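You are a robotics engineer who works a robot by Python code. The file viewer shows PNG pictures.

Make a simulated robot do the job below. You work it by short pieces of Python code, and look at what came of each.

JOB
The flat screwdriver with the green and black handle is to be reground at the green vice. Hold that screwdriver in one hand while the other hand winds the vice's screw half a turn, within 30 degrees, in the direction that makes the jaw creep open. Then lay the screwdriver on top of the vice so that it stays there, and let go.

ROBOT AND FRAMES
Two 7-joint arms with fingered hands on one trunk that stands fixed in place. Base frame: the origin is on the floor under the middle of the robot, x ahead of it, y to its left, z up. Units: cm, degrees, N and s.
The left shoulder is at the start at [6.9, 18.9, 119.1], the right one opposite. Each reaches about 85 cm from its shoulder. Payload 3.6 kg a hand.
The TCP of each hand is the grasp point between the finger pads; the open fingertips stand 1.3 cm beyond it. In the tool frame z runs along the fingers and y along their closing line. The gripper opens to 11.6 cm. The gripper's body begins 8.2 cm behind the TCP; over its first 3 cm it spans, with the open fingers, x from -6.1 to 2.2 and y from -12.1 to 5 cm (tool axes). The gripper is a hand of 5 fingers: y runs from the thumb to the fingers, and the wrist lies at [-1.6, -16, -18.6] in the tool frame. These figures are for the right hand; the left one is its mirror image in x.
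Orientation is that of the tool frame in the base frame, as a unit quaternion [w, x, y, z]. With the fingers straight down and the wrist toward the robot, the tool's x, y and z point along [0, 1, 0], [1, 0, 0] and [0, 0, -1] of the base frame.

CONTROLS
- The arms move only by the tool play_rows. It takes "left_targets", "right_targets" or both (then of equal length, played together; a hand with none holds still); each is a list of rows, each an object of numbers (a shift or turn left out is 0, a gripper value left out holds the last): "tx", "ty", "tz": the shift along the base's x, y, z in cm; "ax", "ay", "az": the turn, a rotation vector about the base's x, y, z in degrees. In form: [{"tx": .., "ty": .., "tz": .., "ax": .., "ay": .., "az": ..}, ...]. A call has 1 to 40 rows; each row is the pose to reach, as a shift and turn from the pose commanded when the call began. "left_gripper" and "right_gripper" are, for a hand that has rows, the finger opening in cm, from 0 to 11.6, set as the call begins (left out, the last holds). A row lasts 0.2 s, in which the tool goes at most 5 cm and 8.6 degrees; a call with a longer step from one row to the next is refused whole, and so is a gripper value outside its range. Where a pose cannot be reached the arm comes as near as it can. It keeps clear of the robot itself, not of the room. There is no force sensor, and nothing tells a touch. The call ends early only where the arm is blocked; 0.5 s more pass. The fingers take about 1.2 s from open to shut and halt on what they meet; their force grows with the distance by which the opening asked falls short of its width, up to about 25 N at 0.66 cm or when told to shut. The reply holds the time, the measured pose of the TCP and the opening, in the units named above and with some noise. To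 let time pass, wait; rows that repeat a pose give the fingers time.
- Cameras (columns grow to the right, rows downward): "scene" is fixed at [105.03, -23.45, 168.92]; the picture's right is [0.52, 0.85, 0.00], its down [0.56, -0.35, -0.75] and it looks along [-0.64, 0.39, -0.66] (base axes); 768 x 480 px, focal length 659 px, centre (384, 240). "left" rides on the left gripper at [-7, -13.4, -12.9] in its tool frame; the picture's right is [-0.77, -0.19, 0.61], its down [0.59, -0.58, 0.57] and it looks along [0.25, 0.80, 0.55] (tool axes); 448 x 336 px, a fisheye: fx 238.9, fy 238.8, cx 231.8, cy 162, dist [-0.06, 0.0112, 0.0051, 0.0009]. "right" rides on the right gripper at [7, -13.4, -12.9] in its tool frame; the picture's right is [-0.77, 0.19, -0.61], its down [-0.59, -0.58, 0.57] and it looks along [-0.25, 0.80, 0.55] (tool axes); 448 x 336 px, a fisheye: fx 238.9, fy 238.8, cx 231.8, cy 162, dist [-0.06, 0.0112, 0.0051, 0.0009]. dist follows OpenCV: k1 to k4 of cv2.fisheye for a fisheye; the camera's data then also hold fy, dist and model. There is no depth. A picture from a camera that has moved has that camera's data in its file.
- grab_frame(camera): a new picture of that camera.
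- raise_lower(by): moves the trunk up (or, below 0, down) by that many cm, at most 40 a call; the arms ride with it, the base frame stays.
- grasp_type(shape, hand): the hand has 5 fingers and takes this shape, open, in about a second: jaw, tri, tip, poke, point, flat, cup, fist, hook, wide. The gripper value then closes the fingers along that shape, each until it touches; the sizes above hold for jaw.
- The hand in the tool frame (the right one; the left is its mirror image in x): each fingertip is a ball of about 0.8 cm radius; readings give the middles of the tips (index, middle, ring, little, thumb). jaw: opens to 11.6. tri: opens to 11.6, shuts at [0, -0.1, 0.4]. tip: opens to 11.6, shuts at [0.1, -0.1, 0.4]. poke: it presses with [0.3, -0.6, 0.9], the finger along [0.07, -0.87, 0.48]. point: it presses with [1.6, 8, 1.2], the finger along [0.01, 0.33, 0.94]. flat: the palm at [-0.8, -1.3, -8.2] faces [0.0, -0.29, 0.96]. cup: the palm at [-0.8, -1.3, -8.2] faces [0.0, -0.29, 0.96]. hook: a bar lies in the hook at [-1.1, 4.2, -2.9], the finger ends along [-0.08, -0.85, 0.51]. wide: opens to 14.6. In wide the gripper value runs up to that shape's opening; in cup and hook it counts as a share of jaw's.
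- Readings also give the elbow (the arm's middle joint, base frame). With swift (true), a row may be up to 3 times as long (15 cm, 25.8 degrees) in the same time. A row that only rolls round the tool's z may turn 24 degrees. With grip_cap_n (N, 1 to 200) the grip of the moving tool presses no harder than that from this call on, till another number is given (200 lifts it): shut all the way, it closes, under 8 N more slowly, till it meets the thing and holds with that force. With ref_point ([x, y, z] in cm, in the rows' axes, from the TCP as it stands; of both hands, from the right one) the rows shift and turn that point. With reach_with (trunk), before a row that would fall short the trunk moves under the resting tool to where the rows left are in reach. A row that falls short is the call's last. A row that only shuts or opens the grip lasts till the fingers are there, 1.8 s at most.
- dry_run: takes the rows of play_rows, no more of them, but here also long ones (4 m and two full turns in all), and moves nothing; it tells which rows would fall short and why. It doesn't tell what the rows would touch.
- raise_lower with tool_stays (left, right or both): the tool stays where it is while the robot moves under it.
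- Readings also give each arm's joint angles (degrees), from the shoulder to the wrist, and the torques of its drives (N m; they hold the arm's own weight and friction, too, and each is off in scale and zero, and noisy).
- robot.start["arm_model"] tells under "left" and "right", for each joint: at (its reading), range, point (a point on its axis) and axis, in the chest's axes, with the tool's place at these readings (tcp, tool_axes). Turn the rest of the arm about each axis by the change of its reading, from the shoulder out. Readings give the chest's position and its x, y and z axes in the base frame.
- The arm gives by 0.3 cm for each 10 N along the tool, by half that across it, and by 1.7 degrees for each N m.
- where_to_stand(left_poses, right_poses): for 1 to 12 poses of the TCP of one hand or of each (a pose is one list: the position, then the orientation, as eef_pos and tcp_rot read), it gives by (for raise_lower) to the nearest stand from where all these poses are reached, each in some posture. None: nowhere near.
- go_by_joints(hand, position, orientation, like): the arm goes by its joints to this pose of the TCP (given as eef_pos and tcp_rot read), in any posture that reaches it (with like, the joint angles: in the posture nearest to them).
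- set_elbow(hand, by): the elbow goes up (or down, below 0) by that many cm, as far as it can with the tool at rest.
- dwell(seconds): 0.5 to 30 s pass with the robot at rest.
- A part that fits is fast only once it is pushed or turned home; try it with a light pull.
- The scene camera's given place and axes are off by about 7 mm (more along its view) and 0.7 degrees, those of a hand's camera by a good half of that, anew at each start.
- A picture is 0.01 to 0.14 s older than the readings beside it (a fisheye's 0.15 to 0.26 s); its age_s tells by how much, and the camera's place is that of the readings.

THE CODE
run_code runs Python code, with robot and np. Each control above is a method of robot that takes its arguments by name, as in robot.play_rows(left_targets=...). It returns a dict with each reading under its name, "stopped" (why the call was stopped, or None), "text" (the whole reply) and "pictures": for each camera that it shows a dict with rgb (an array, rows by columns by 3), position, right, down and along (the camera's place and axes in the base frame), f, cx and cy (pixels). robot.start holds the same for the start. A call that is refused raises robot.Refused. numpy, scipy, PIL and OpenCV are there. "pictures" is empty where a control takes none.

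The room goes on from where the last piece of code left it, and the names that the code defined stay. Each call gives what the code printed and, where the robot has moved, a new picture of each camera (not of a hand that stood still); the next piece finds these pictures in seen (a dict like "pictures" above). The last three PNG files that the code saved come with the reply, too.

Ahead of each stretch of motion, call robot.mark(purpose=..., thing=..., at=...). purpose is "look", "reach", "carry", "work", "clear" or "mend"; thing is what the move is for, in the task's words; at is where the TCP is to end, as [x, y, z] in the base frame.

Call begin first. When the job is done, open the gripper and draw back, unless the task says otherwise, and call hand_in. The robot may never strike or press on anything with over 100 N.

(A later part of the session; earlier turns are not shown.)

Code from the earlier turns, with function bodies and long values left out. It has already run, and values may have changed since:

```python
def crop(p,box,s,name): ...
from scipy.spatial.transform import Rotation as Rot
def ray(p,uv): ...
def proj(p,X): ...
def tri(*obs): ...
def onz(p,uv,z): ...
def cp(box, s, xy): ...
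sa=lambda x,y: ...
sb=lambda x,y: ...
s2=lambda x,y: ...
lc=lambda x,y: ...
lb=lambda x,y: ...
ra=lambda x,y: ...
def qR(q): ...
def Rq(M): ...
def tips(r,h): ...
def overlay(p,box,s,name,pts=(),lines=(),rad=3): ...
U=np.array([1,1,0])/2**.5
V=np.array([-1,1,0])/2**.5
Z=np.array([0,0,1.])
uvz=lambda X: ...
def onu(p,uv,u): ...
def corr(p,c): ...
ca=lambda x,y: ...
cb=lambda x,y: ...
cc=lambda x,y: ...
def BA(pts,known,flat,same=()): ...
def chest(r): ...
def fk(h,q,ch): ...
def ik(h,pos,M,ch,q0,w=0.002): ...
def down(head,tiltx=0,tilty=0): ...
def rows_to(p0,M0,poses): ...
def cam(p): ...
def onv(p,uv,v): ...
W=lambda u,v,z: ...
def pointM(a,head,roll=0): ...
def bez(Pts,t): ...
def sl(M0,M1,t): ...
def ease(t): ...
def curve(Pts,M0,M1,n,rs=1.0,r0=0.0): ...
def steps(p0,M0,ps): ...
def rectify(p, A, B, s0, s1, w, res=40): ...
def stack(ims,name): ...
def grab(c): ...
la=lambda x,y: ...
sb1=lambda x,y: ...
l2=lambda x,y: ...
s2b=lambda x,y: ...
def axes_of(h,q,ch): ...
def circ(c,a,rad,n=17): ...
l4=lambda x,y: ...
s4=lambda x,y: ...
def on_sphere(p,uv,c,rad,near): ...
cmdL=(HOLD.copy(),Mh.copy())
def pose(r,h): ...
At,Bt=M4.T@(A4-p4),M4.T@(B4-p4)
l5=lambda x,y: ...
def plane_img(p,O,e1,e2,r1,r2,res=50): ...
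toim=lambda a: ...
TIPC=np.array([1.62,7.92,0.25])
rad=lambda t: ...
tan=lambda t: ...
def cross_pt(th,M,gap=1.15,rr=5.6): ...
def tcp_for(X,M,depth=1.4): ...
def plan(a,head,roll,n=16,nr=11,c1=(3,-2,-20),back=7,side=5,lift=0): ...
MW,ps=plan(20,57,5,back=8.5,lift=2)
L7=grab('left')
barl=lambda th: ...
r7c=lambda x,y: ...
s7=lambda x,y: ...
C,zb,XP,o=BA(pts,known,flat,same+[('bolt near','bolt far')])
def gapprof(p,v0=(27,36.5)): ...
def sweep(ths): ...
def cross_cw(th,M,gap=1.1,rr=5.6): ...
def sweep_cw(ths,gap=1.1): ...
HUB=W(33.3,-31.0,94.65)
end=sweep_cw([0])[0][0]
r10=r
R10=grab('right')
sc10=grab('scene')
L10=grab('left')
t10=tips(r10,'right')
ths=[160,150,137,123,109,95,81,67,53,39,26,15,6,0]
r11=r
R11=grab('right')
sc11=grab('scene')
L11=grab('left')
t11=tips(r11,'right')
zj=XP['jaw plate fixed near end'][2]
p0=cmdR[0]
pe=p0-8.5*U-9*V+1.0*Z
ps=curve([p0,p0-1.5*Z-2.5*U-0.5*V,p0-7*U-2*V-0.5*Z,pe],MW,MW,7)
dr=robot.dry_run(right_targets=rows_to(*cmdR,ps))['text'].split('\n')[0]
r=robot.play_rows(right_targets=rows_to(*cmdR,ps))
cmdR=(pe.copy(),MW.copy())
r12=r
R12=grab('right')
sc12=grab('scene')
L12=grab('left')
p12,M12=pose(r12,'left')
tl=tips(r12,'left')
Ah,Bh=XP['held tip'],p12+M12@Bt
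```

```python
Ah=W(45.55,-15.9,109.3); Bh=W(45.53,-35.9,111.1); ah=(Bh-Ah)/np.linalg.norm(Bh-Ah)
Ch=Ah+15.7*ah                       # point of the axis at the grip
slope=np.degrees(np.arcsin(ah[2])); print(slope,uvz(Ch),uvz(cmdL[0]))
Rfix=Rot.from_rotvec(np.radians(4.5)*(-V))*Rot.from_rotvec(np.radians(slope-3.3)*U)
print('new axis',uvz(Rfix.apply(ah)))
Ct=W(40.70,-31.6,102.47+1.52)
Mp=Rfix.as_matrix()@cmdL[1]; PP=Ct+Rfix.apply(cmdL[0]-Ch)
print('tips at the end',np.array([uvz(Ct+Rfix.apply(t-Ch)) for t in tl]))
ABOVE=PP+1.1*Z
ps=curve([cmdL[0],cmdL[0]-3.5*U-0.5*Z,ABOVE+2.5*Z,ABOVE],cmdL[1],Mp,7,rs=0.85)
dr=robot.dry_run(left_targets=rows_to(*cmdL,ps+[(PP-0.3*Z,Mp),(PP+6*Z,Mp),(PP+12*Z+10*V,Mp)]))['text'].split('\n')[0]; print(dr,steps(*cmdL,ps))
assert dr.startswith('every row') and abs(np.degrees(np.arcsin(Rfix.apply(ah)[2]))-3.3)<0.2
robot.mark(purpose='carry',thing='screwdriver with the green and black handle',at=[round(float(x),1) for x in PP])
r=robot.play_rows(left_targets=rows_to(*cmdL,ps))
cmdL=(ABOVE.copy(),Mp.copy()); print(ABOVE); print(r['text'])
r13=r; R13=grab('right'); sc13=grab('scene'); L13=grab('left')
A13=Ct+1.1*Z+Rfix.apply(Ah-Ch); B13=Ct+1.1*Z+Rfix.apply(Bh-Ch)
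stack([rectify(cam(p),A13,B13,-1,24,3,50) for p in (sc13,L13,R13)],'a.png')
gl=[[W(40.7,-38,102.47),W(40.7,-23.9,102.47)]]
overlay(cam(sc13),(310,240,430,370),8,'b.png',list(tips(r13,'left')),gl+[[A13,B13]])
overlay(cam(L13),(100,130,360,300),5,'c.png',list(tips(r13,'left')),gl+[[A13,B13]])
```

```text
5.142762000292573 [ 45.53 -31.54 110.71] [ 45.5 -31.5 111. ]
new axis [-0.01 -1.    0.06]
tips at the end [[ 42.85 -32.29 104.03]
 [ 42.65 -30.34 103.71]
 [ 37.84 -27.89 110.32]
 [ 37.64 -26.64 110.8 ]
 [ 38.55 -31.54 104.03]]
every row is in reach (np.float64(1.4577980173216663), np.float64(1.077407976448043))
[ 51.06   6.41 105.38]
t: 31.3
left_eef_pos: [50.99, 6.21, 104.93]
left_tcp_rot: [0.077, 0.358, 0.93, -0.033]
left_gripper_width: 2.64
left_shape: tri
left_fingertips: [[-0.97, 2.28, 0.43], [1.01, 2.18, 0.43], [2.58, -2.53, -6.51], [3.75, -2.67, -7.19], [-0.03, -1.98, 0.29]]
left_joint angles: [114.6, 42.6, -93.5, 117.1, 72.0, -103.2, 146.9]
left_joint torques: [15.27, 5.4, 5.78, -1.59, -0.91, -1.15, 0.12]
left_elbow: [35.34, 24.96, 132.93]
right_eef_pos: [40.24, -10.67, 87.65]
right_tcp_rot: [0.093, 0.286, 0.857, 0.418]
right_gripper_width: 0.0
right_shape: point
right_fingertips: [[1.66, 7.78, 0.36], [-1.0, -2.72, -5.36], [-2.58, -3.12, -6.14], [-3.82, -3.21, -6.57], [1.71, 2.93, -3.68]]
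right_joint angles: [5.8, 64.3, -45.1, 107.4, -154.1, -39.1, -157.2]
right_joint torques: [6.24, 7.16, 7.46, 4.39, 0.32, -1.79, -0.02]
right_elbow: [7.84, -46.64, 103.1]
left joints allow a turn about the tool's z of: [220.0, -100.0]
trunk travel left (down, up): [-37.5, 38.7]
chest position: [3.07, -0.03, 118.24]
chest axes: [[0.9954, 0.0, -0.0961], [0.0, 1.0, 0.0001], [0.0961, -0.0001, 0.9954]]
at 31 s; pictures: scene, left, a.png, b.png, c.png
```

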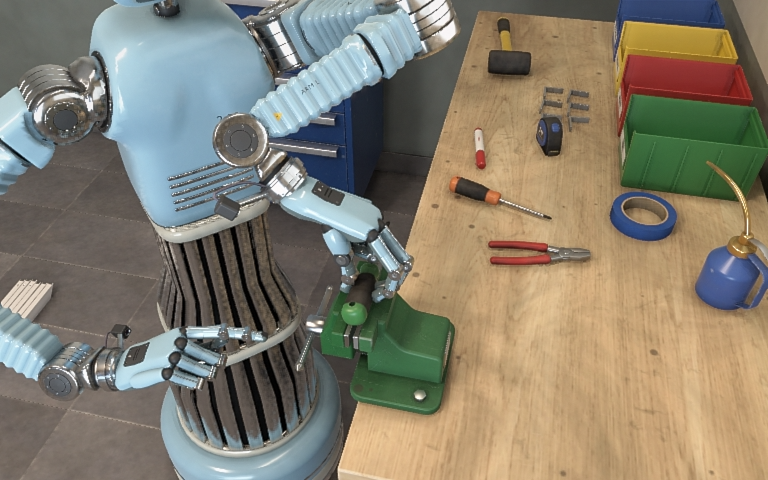

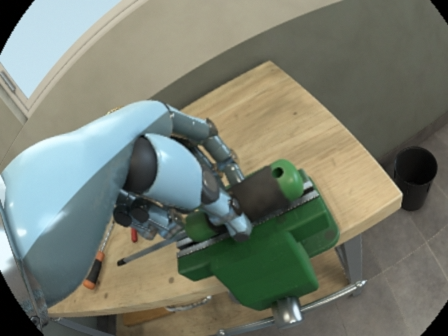

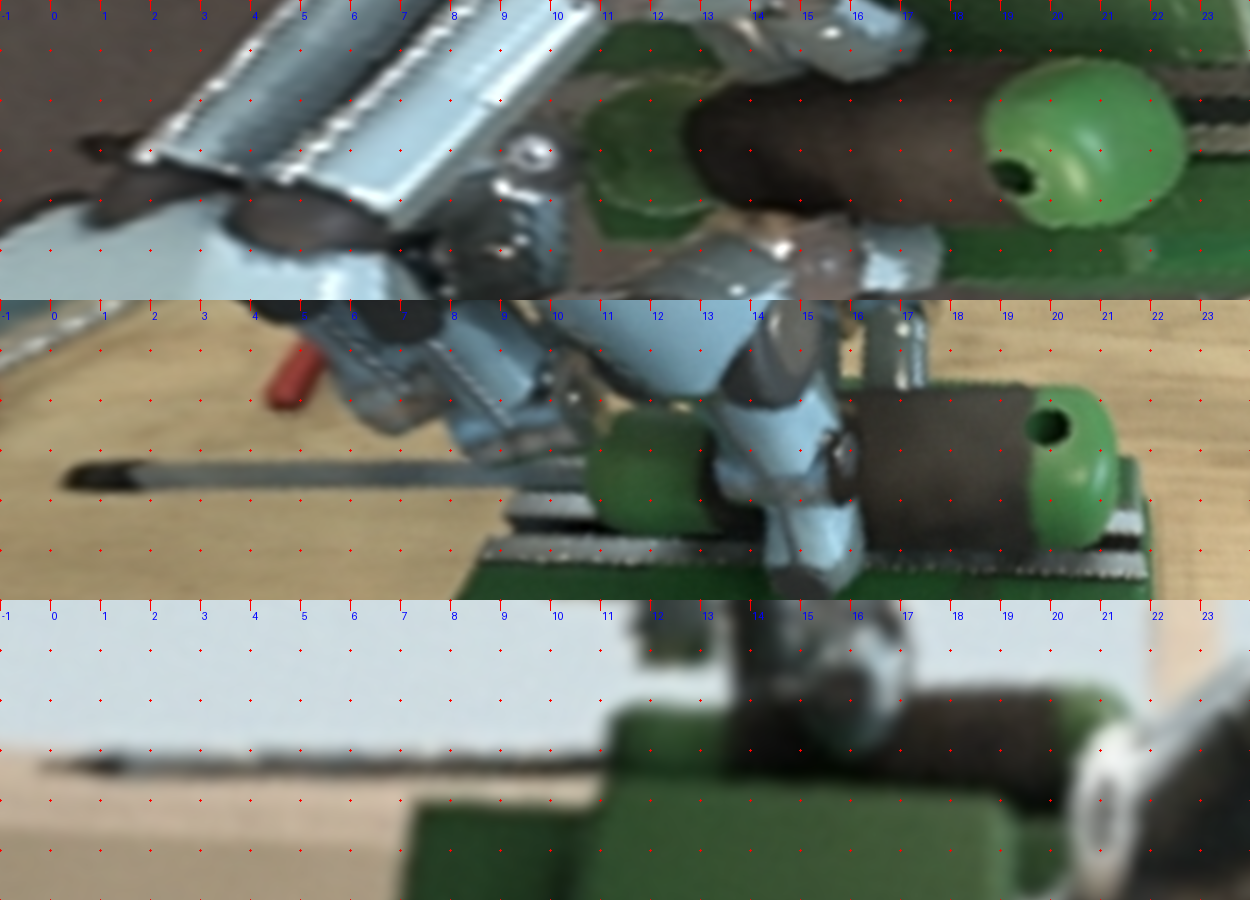

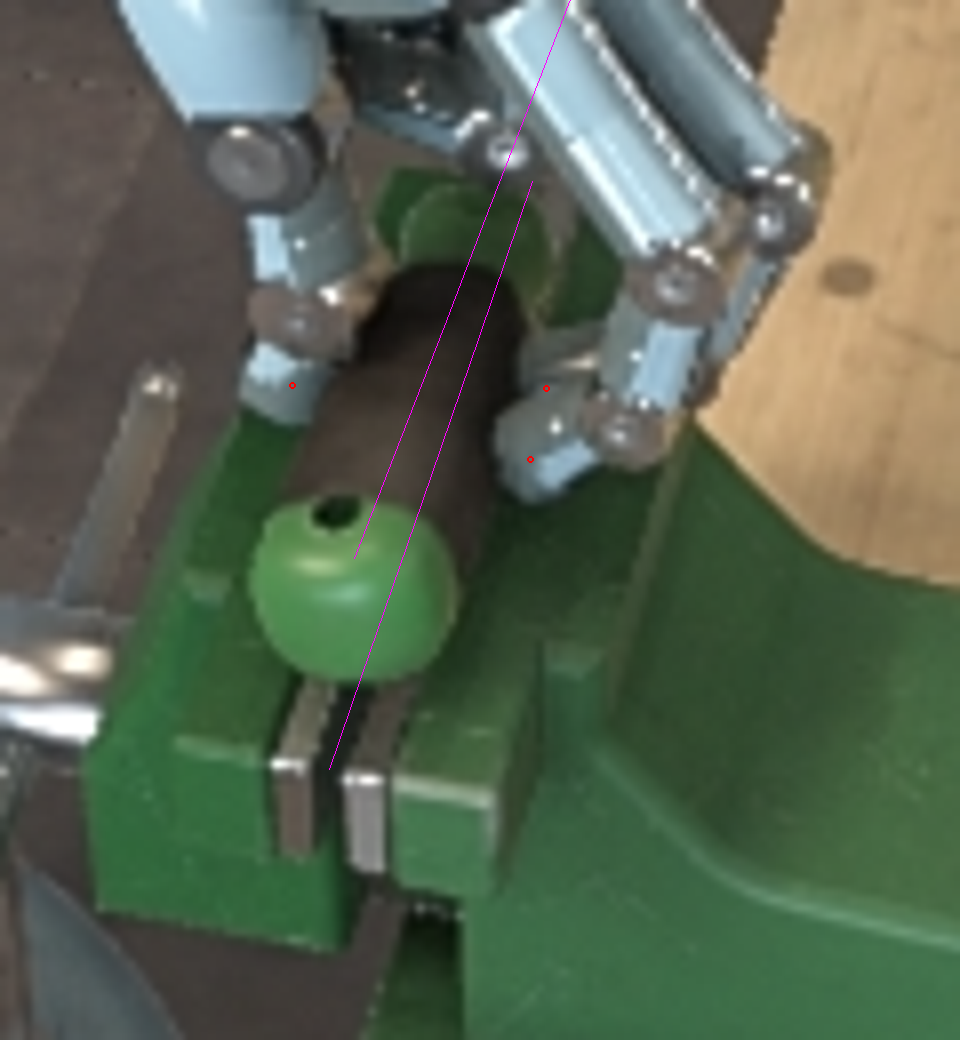

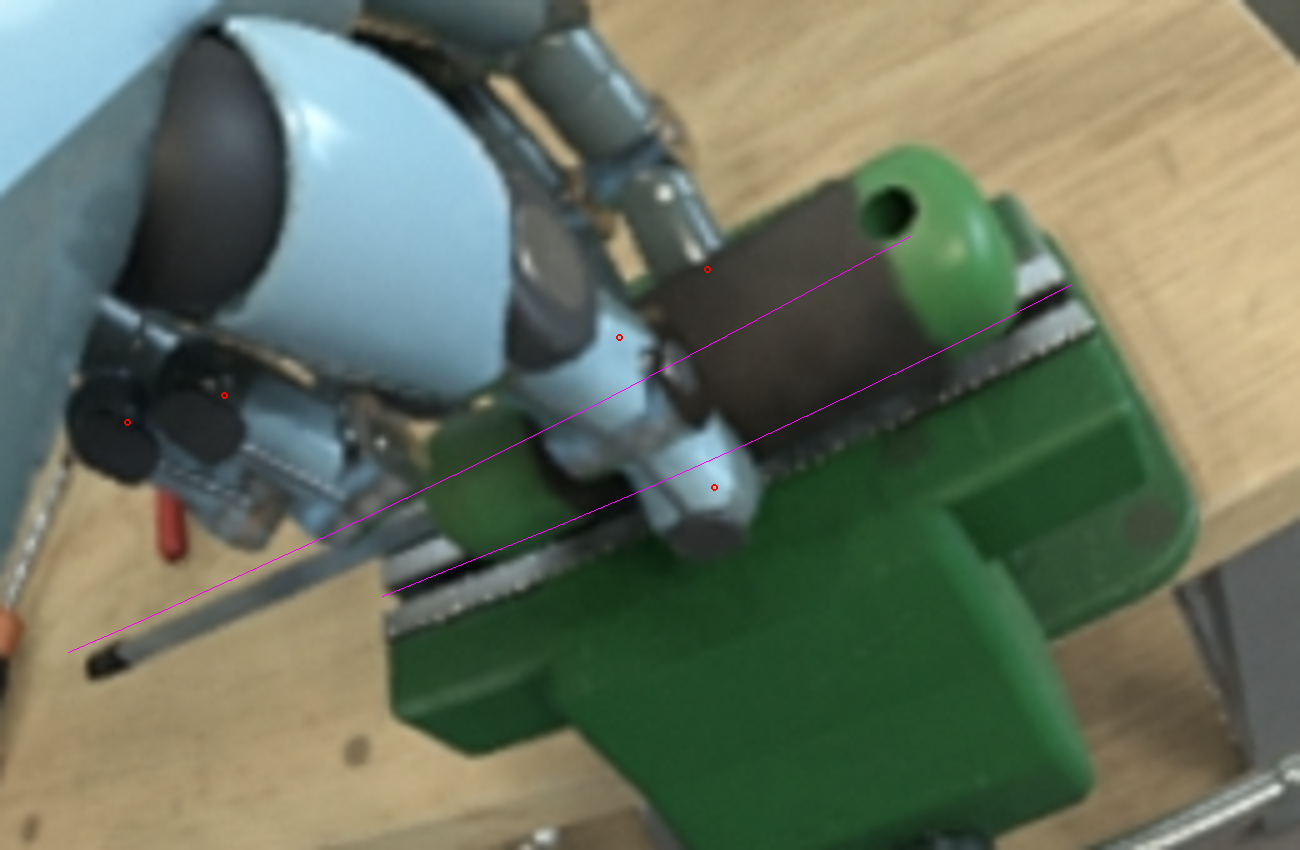

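```python
ps=[(cmdL[0]-dz*Z,Mp) for dz in (0.35,0.62,0.75)]
r=robot.play_rows(left_targets=rows_to(*cmdL,ps))
cmdL=(ps[-1][0].copy(),Mp.copy()); print(cmdL[0])
for k in ['stopped','left_eef_pos','left_tcp_rot','left_gripper_width','left_fingertips','left_joint torques']: print(k,r[k])
r14=r; R14=grab('right'); sc14=grab('scene'); L14=grab('left')
A14,B14=A13-1.1*Z,B13-1.1*Z
stack([rectify(cam(p),A14,B14,-1,24,3,50) for p in (sc14,L14,R14)],'a.png')
overlay(cam(sc14),(310,240,430,370),8,'b.png',list(tips(r14,'left')),gl+[[A14,B14]])
overlay(cam(L14),(100,130,360,300),5,'c.png',list(tips(r14,'left')),gl+[[A14,B14]])
```

```text
[ 51.06   6.41 104.63]
stopped None
left_eef_pos [50.8, 6.36, 104.48]
left_tcp_rot [0.077, 0.358, 0.93, -0.034]
left_gripper_width 2.64
left_fingertips [[-0.97, 2.28, 0.43], [1.01, 2.18, 0.43], [2.58, -2.53, -6.51], [3.75, -2.67, -7.19], [-0.03, -1.98, 0.29]]
left_joint torques [15.33, 4.55, 5.53, -1.29, -0.89, -1.12, 0.03]
at 32 s; pictures: scene, left, a.png, b.png, c.png
```

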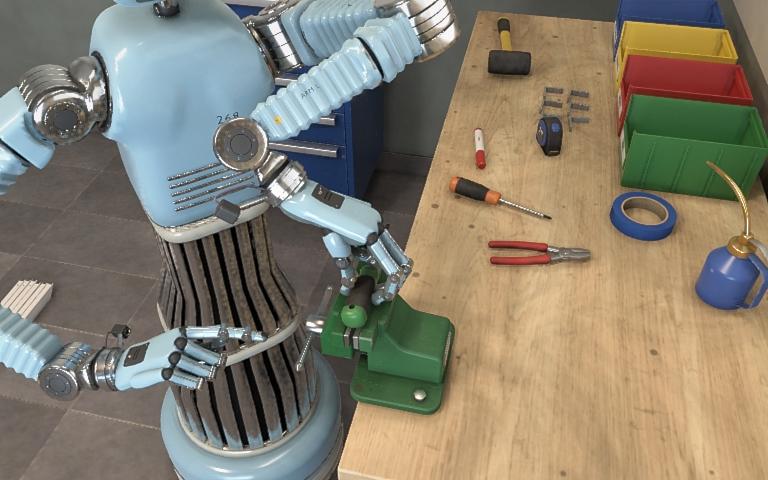

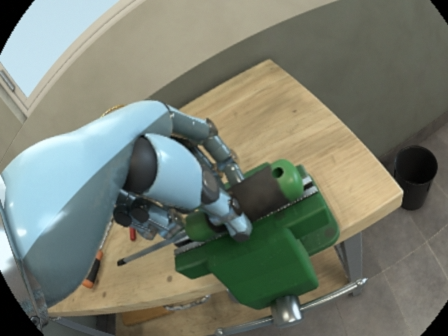

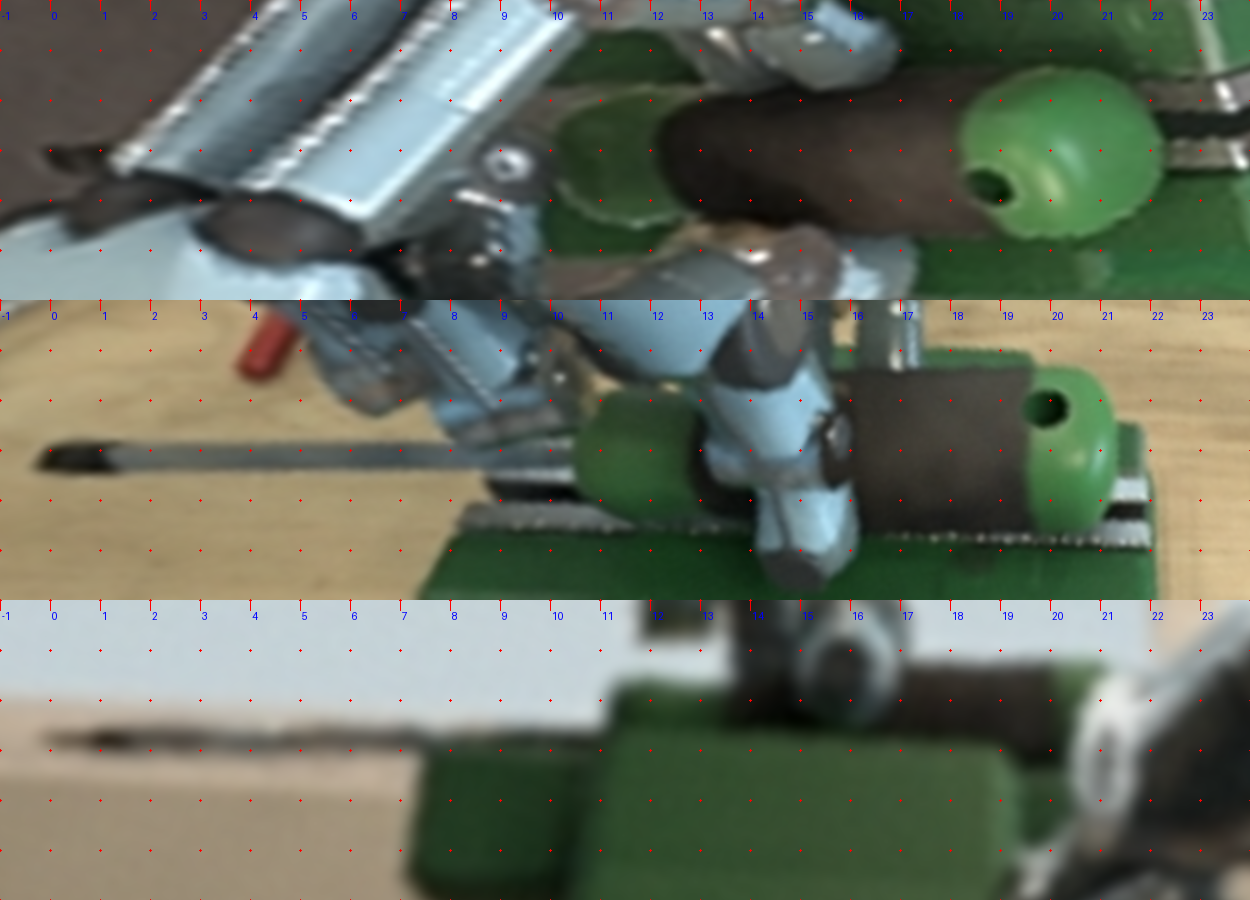

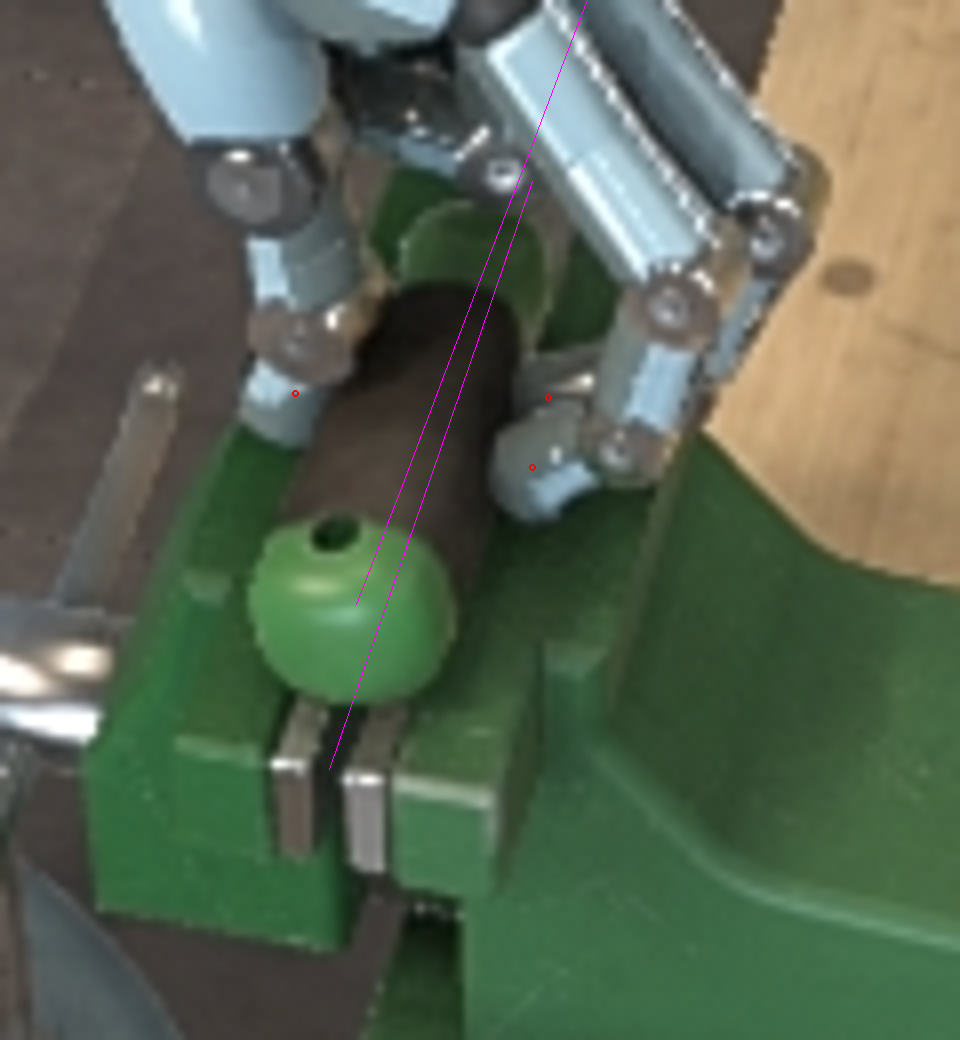

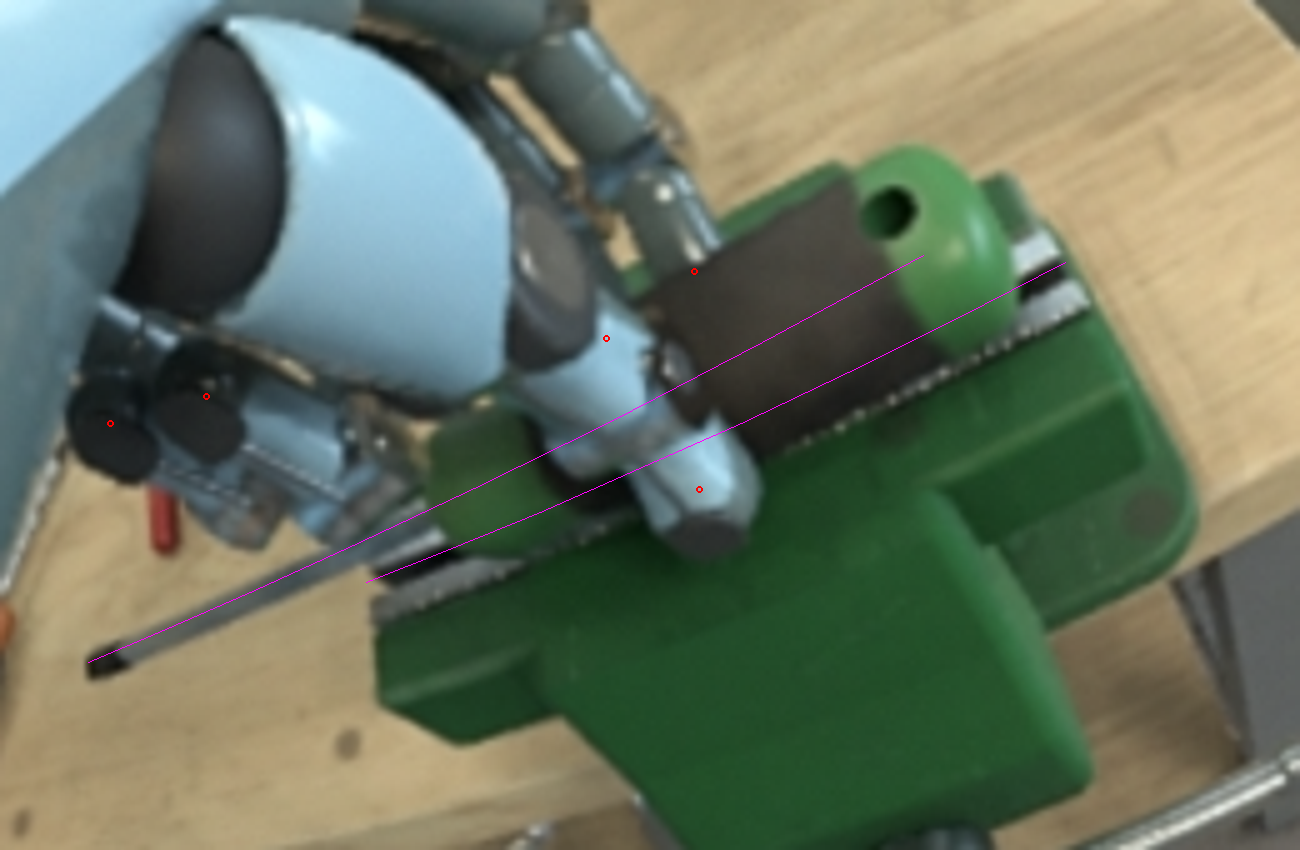

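```python
ps=[(cmdL[0]-0.3*Z+0.04*U,Mp)]
r=robot.play_rows(left_targets=rows_to(*cmdL,ps))
cmdL=(ps[-1][0].copy(),Mp.copy()); print(cmdL[0])
for k in ['stopped','left_eef_pos','left_tcp_rot','left_gripper_width','left_fingertips','left_joint torques']: print(k,r[k])
r15=r; R15=grab('right'); sc15=grab('scene'); L15=grab('left')
stack([rectify(cam(p),A14,B14,-1,24,3,50) for p in (sc15,L15,R15)],'a.png')
```

```text
[ 51.09   6.44 104.33]
stopped None
left_eef_pos [50.84, 6.39, 104.45]
left_tcp_rot [0.078, 0.359, 0.93, -0.034]
left_gripper_width 2.63
left_fingertips [[-0.97, 2.28, 0.43], [1.01, 2.18, 0.43], [2.58, -2.53, -6.51], [3.75, -2.67, -7.19], [-0.03, -1.98, 0.29]]
left_joint torques [12.67, 4.73, 4.16, -1.85, -0.77, -0.6, 0.02]
at 33 s; pictures: scene, a.png
```

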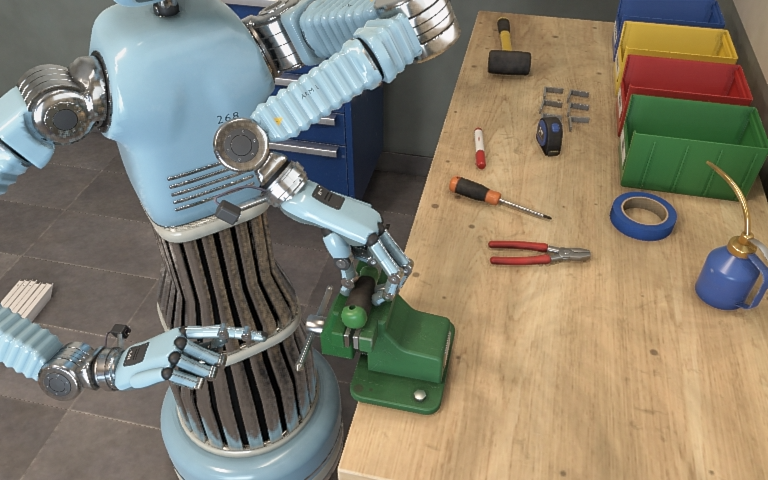

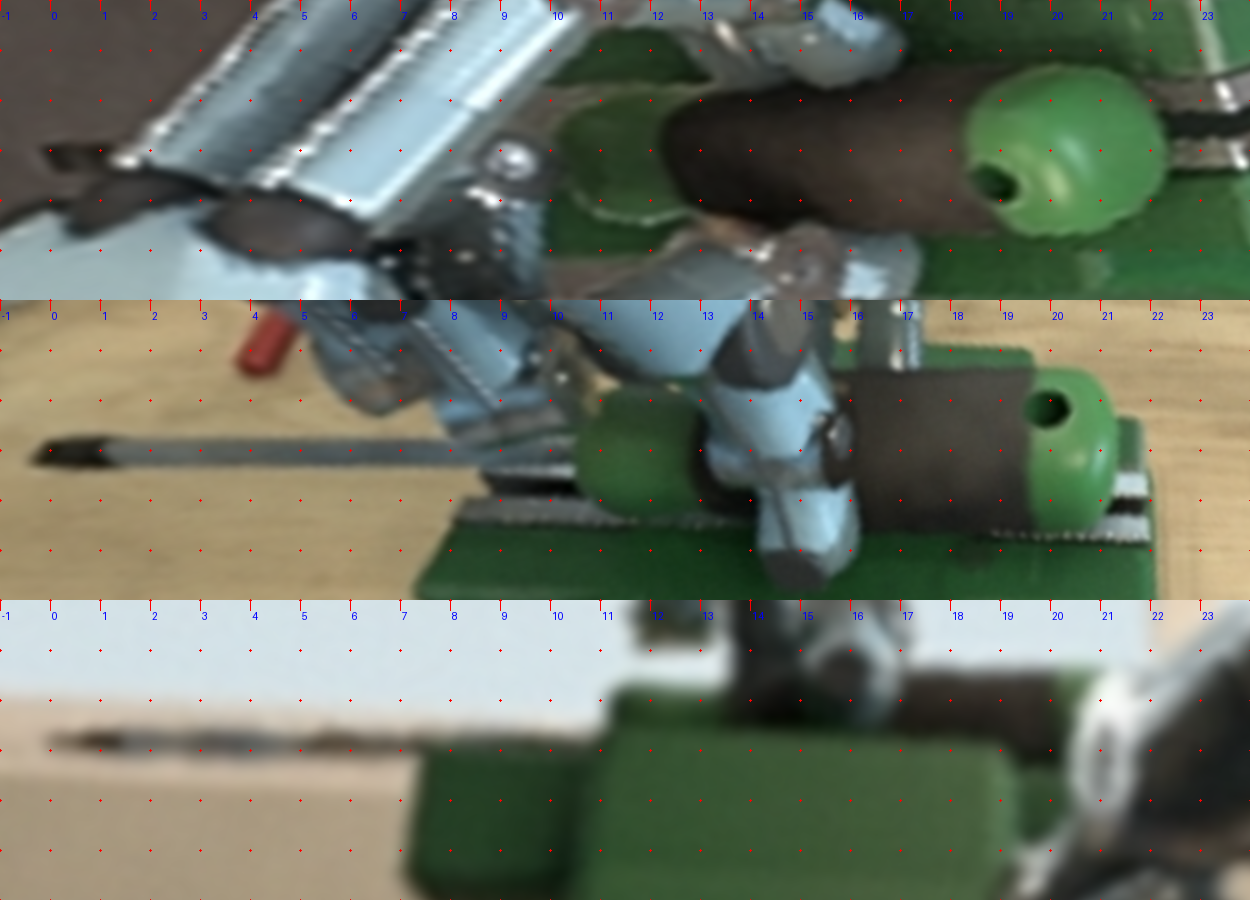

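```python
OUT=cmdL[0]+12*Z+8*V+2*U
robot.mark(purpose='clear',thing='screwdriver with the green and black handle',at=[round(float(x),1) for x in OUT])
r=robot.play_rows(left_targets=[dict(tx=0)],left_gripper=5.5)
for k in ['t','stopped','left_eef_pos','left_tcp_rot','left_gripper_width','left_fingertips','left_joint torques']: print(k,r[k])
r16=r; R16=grab('right'); sc16=grab('scene'); L16=grab('left')
stack([rectify(cam(p),A14,B14,-1,24,3,50) for p in (sc16,L16,R16)],'a.png')
overlay(cam(sc16),(310,240,430,370),8,'b.png',list(tips(r16,'left')),gl+[[A14,B14]])
```

```text
t 34.0
stopped None
left_eef_pos [51.01, 6.4, 104.21]
left_tcp_rot [0.076, 0.358, 0.93, -0.034]
left_gripper_width 5.48
left_fingertips [[-1.03, 3.58, 0.42], [0.94, 3.51, 0.36], [2.54, -2.7, -5.27], [3.74, -2.91, -6.03], [-0.04, -3.59, 0.53]]
left_joint torques [15.18, 4.7, 5.45, -1.54, -0.89, -0.99, 0.09]
at 34 s; pictures: scene, left, a.png, b.png
```

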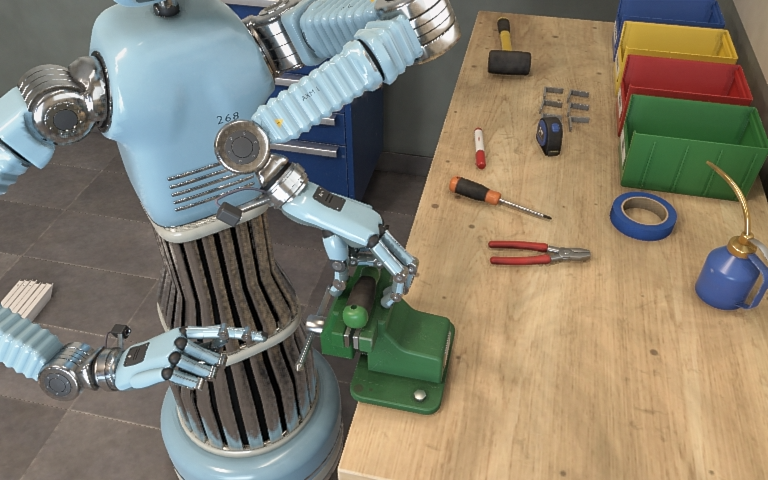

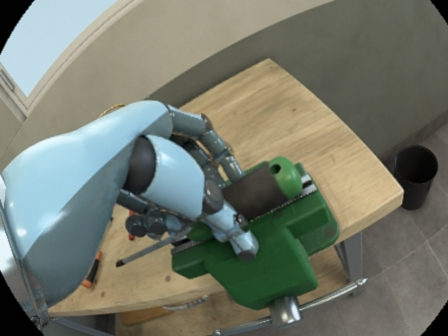

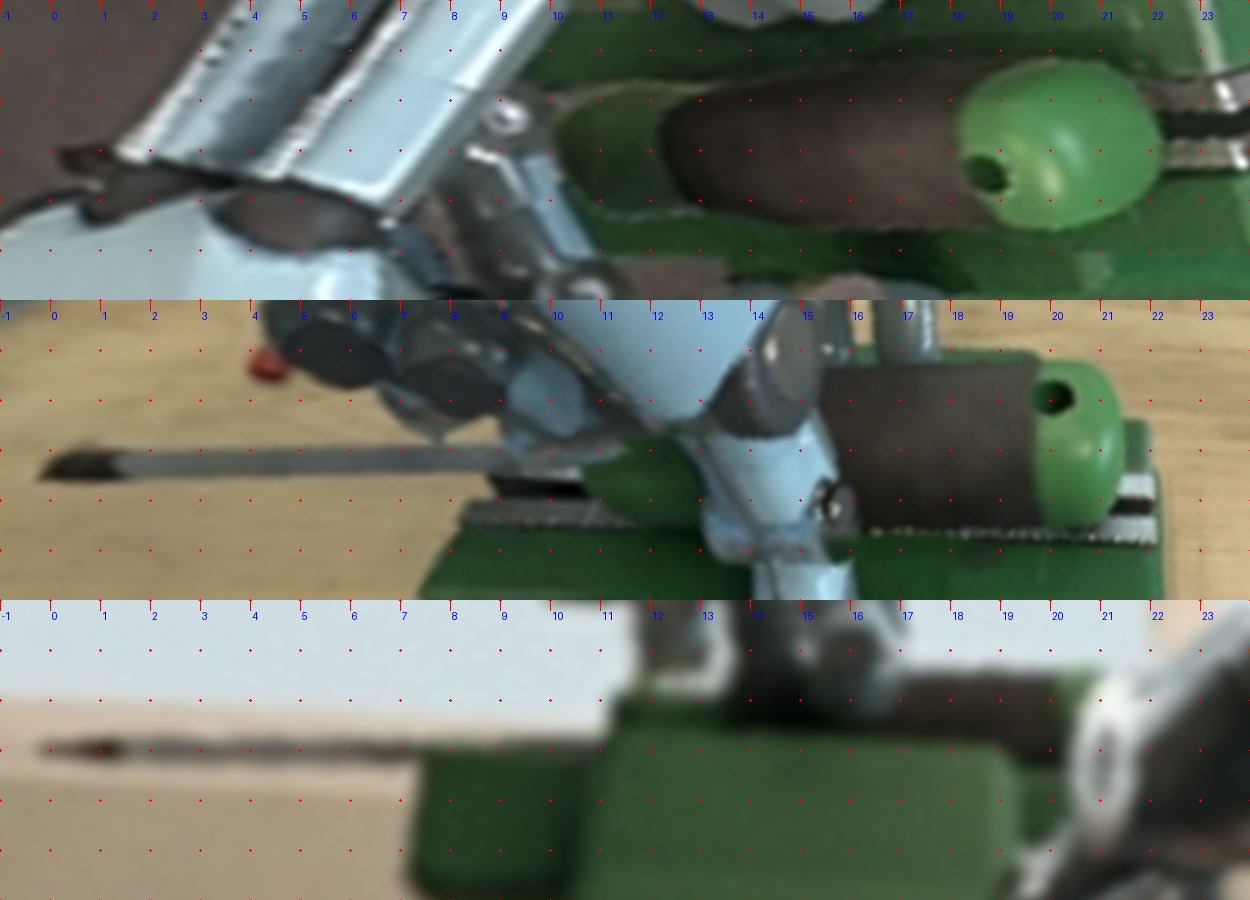

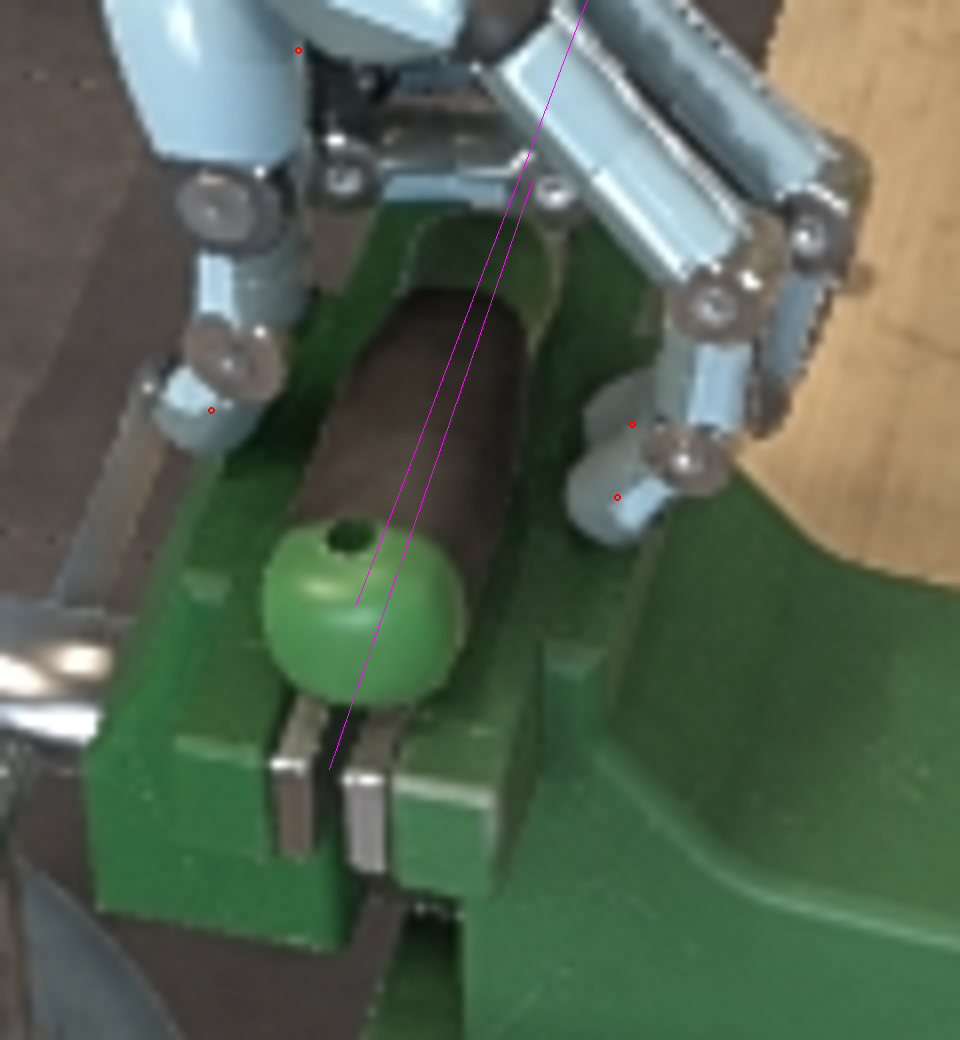

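```python
ps=curve([cmdL[0],cmdL[0]+7*Z,cmdL[0]+11*Z+1*V,OUT],Mp,Mp,8)
dr=robot.dry_run(left_targets=rows_to(*cmdL,ps))['text'].split('\n')[0]; print(dr,steps(*cmdL,ps))
assert dr.startswith('every row')
r=robot.play_rows(left_targets=rows_to(*cmdL,ps),left_gripper=8.0)
cmdL=(OUT.copy(),Mp.copy()); print(r['text'])
r17=r; R17=grab('right'); sc17=grab('scene'); L17=grab('left')
stack([rectify(cam(p),A14,B14,-1,24,3,50) for p in (sc17,L17,R17)],'a.png')
overlay(cam(sc17),(280,200,480,430),5,'b.png',[],[[x-0.3*U for x in barl(0)]])
```

```text
every row is in reach (np.float64(2.4373313902188922), np.float64(1.1538013863846833e-15))
t: 36.1
left_eef_pos: [46.72, 13.47, 116.34]
left_tcp_rot: [0.077, 0.359, 0.93, -0.034]
left_gripper_width: 8.14
left_shape: tri
left_fingertips: [[-0.99, 4.66, 0.47], [0.93, 4.88, 0.49], [2.6, -2.72, -5.16], [3.7, -2.9, -5.99], [-0.06, -4.88, 0.4]]
left_joint angles: [131.9, 62.3, -94.3, 127.0, 85.3, -102.1, 136.0]
left_joint torques: [12.33, 1.11, 4.65, -3.23, -0.99, -0.87, 0.0]
left_elbow: [26.66, 33.28, 140.34]
right_eef_pos: [40.25, -10.68, 87.65]
right_tcp_rot: [0.093, 0.286, 0.857, 0.418]
right_gripper_width: 0.0
right_shape: point
right_fingertips: [[1.66, 7.78, 0.36], [-1.0, -2.72, -5.36], [-2.58, -3.12, -6.14], [-3.82, -3.21, -6.57], [1.71, 2.93, -3.68]]
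right_joint angles: [5.8, 64.4, -45.0, 107.6, -154.1, -39.0, -157.2]
right_joint torques: [6.02, 6.32, 7.92, 5.07, 0.26, -1.67, -0.02]
right_elbow: [8.01, -46.61, 102.45]
left joints allow a turn about the tool's z of: [80.0, -100.0]
trunk travel left (down, up): [-37.5, 38.7]
chest position: [2.93, -0.08, 118.2]
chest axes: [[0.9953, 0.0001, -0.0967], [-0.0001, 1.0, 0.0001], [0.0967, -0.0001, 0.9953]]
at 36 s; pictures: scene, left, a.png, b.png
```

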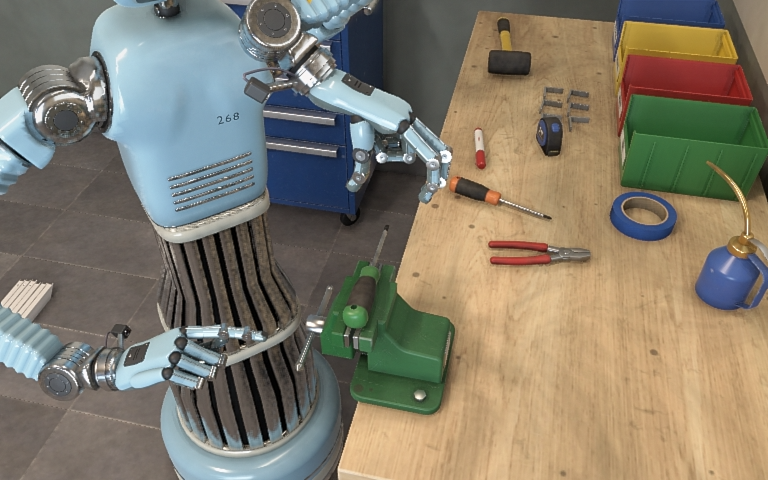

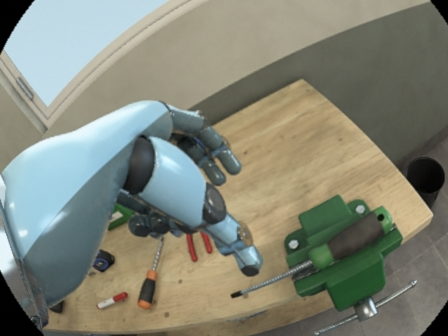

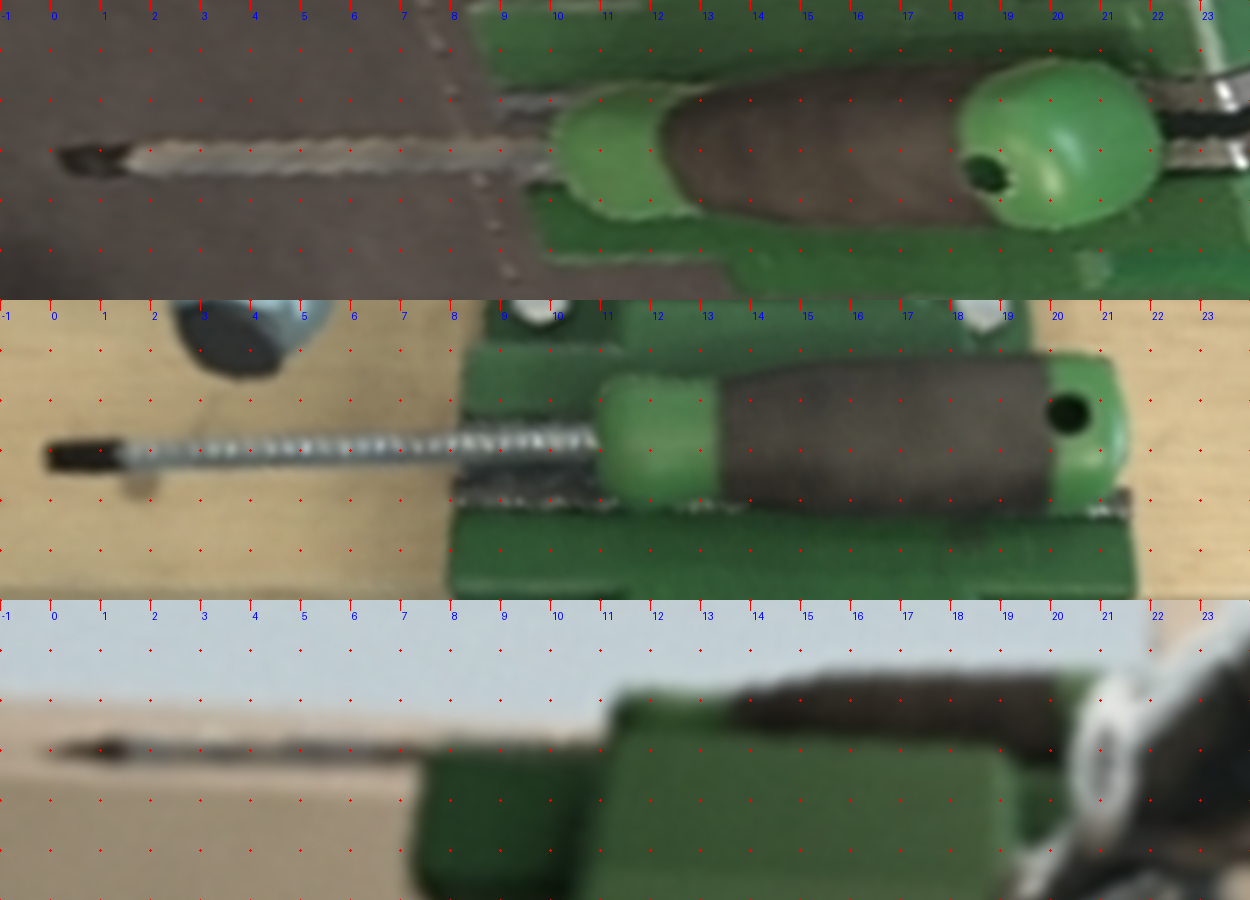

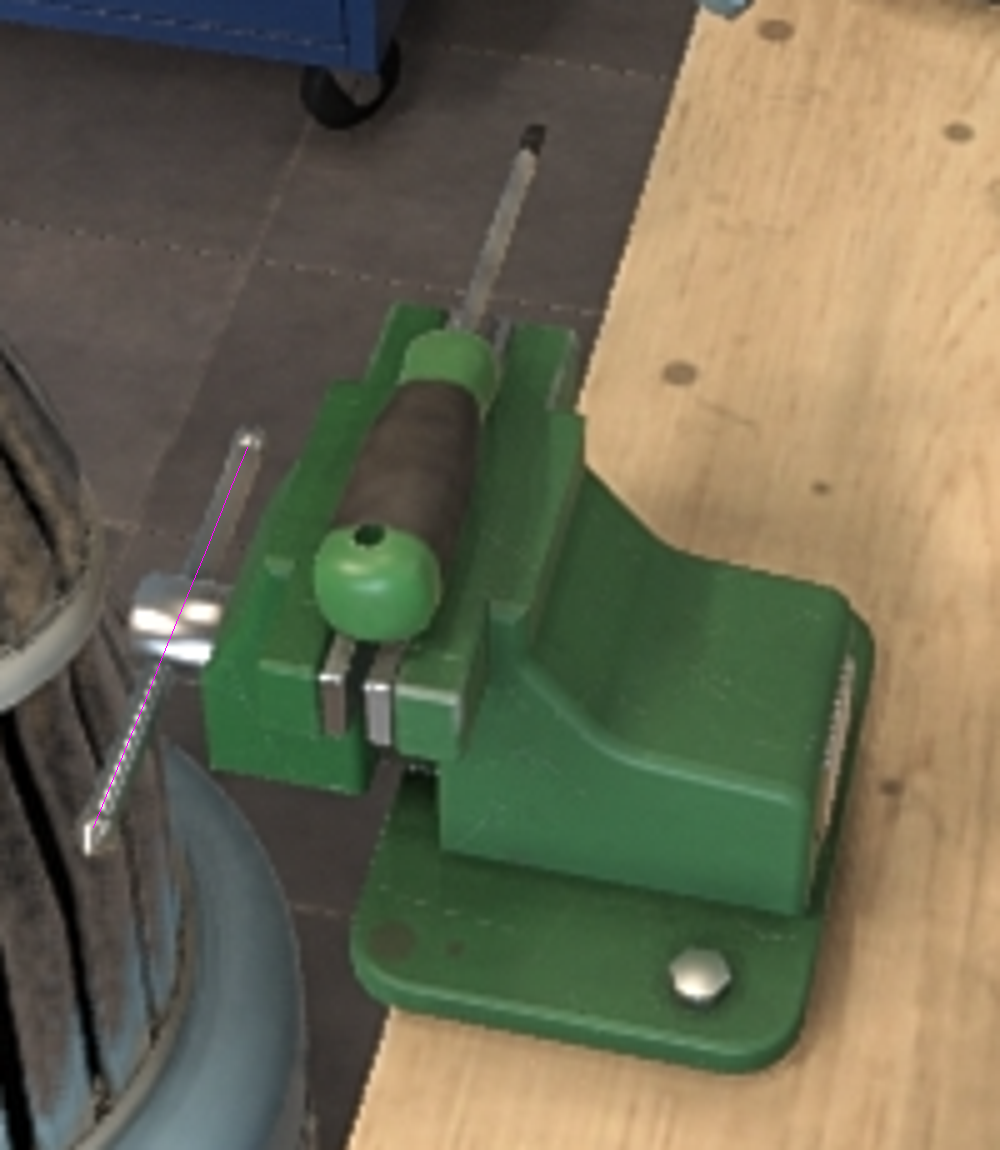

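Request:
hand_in()

```text
Handed in.
```

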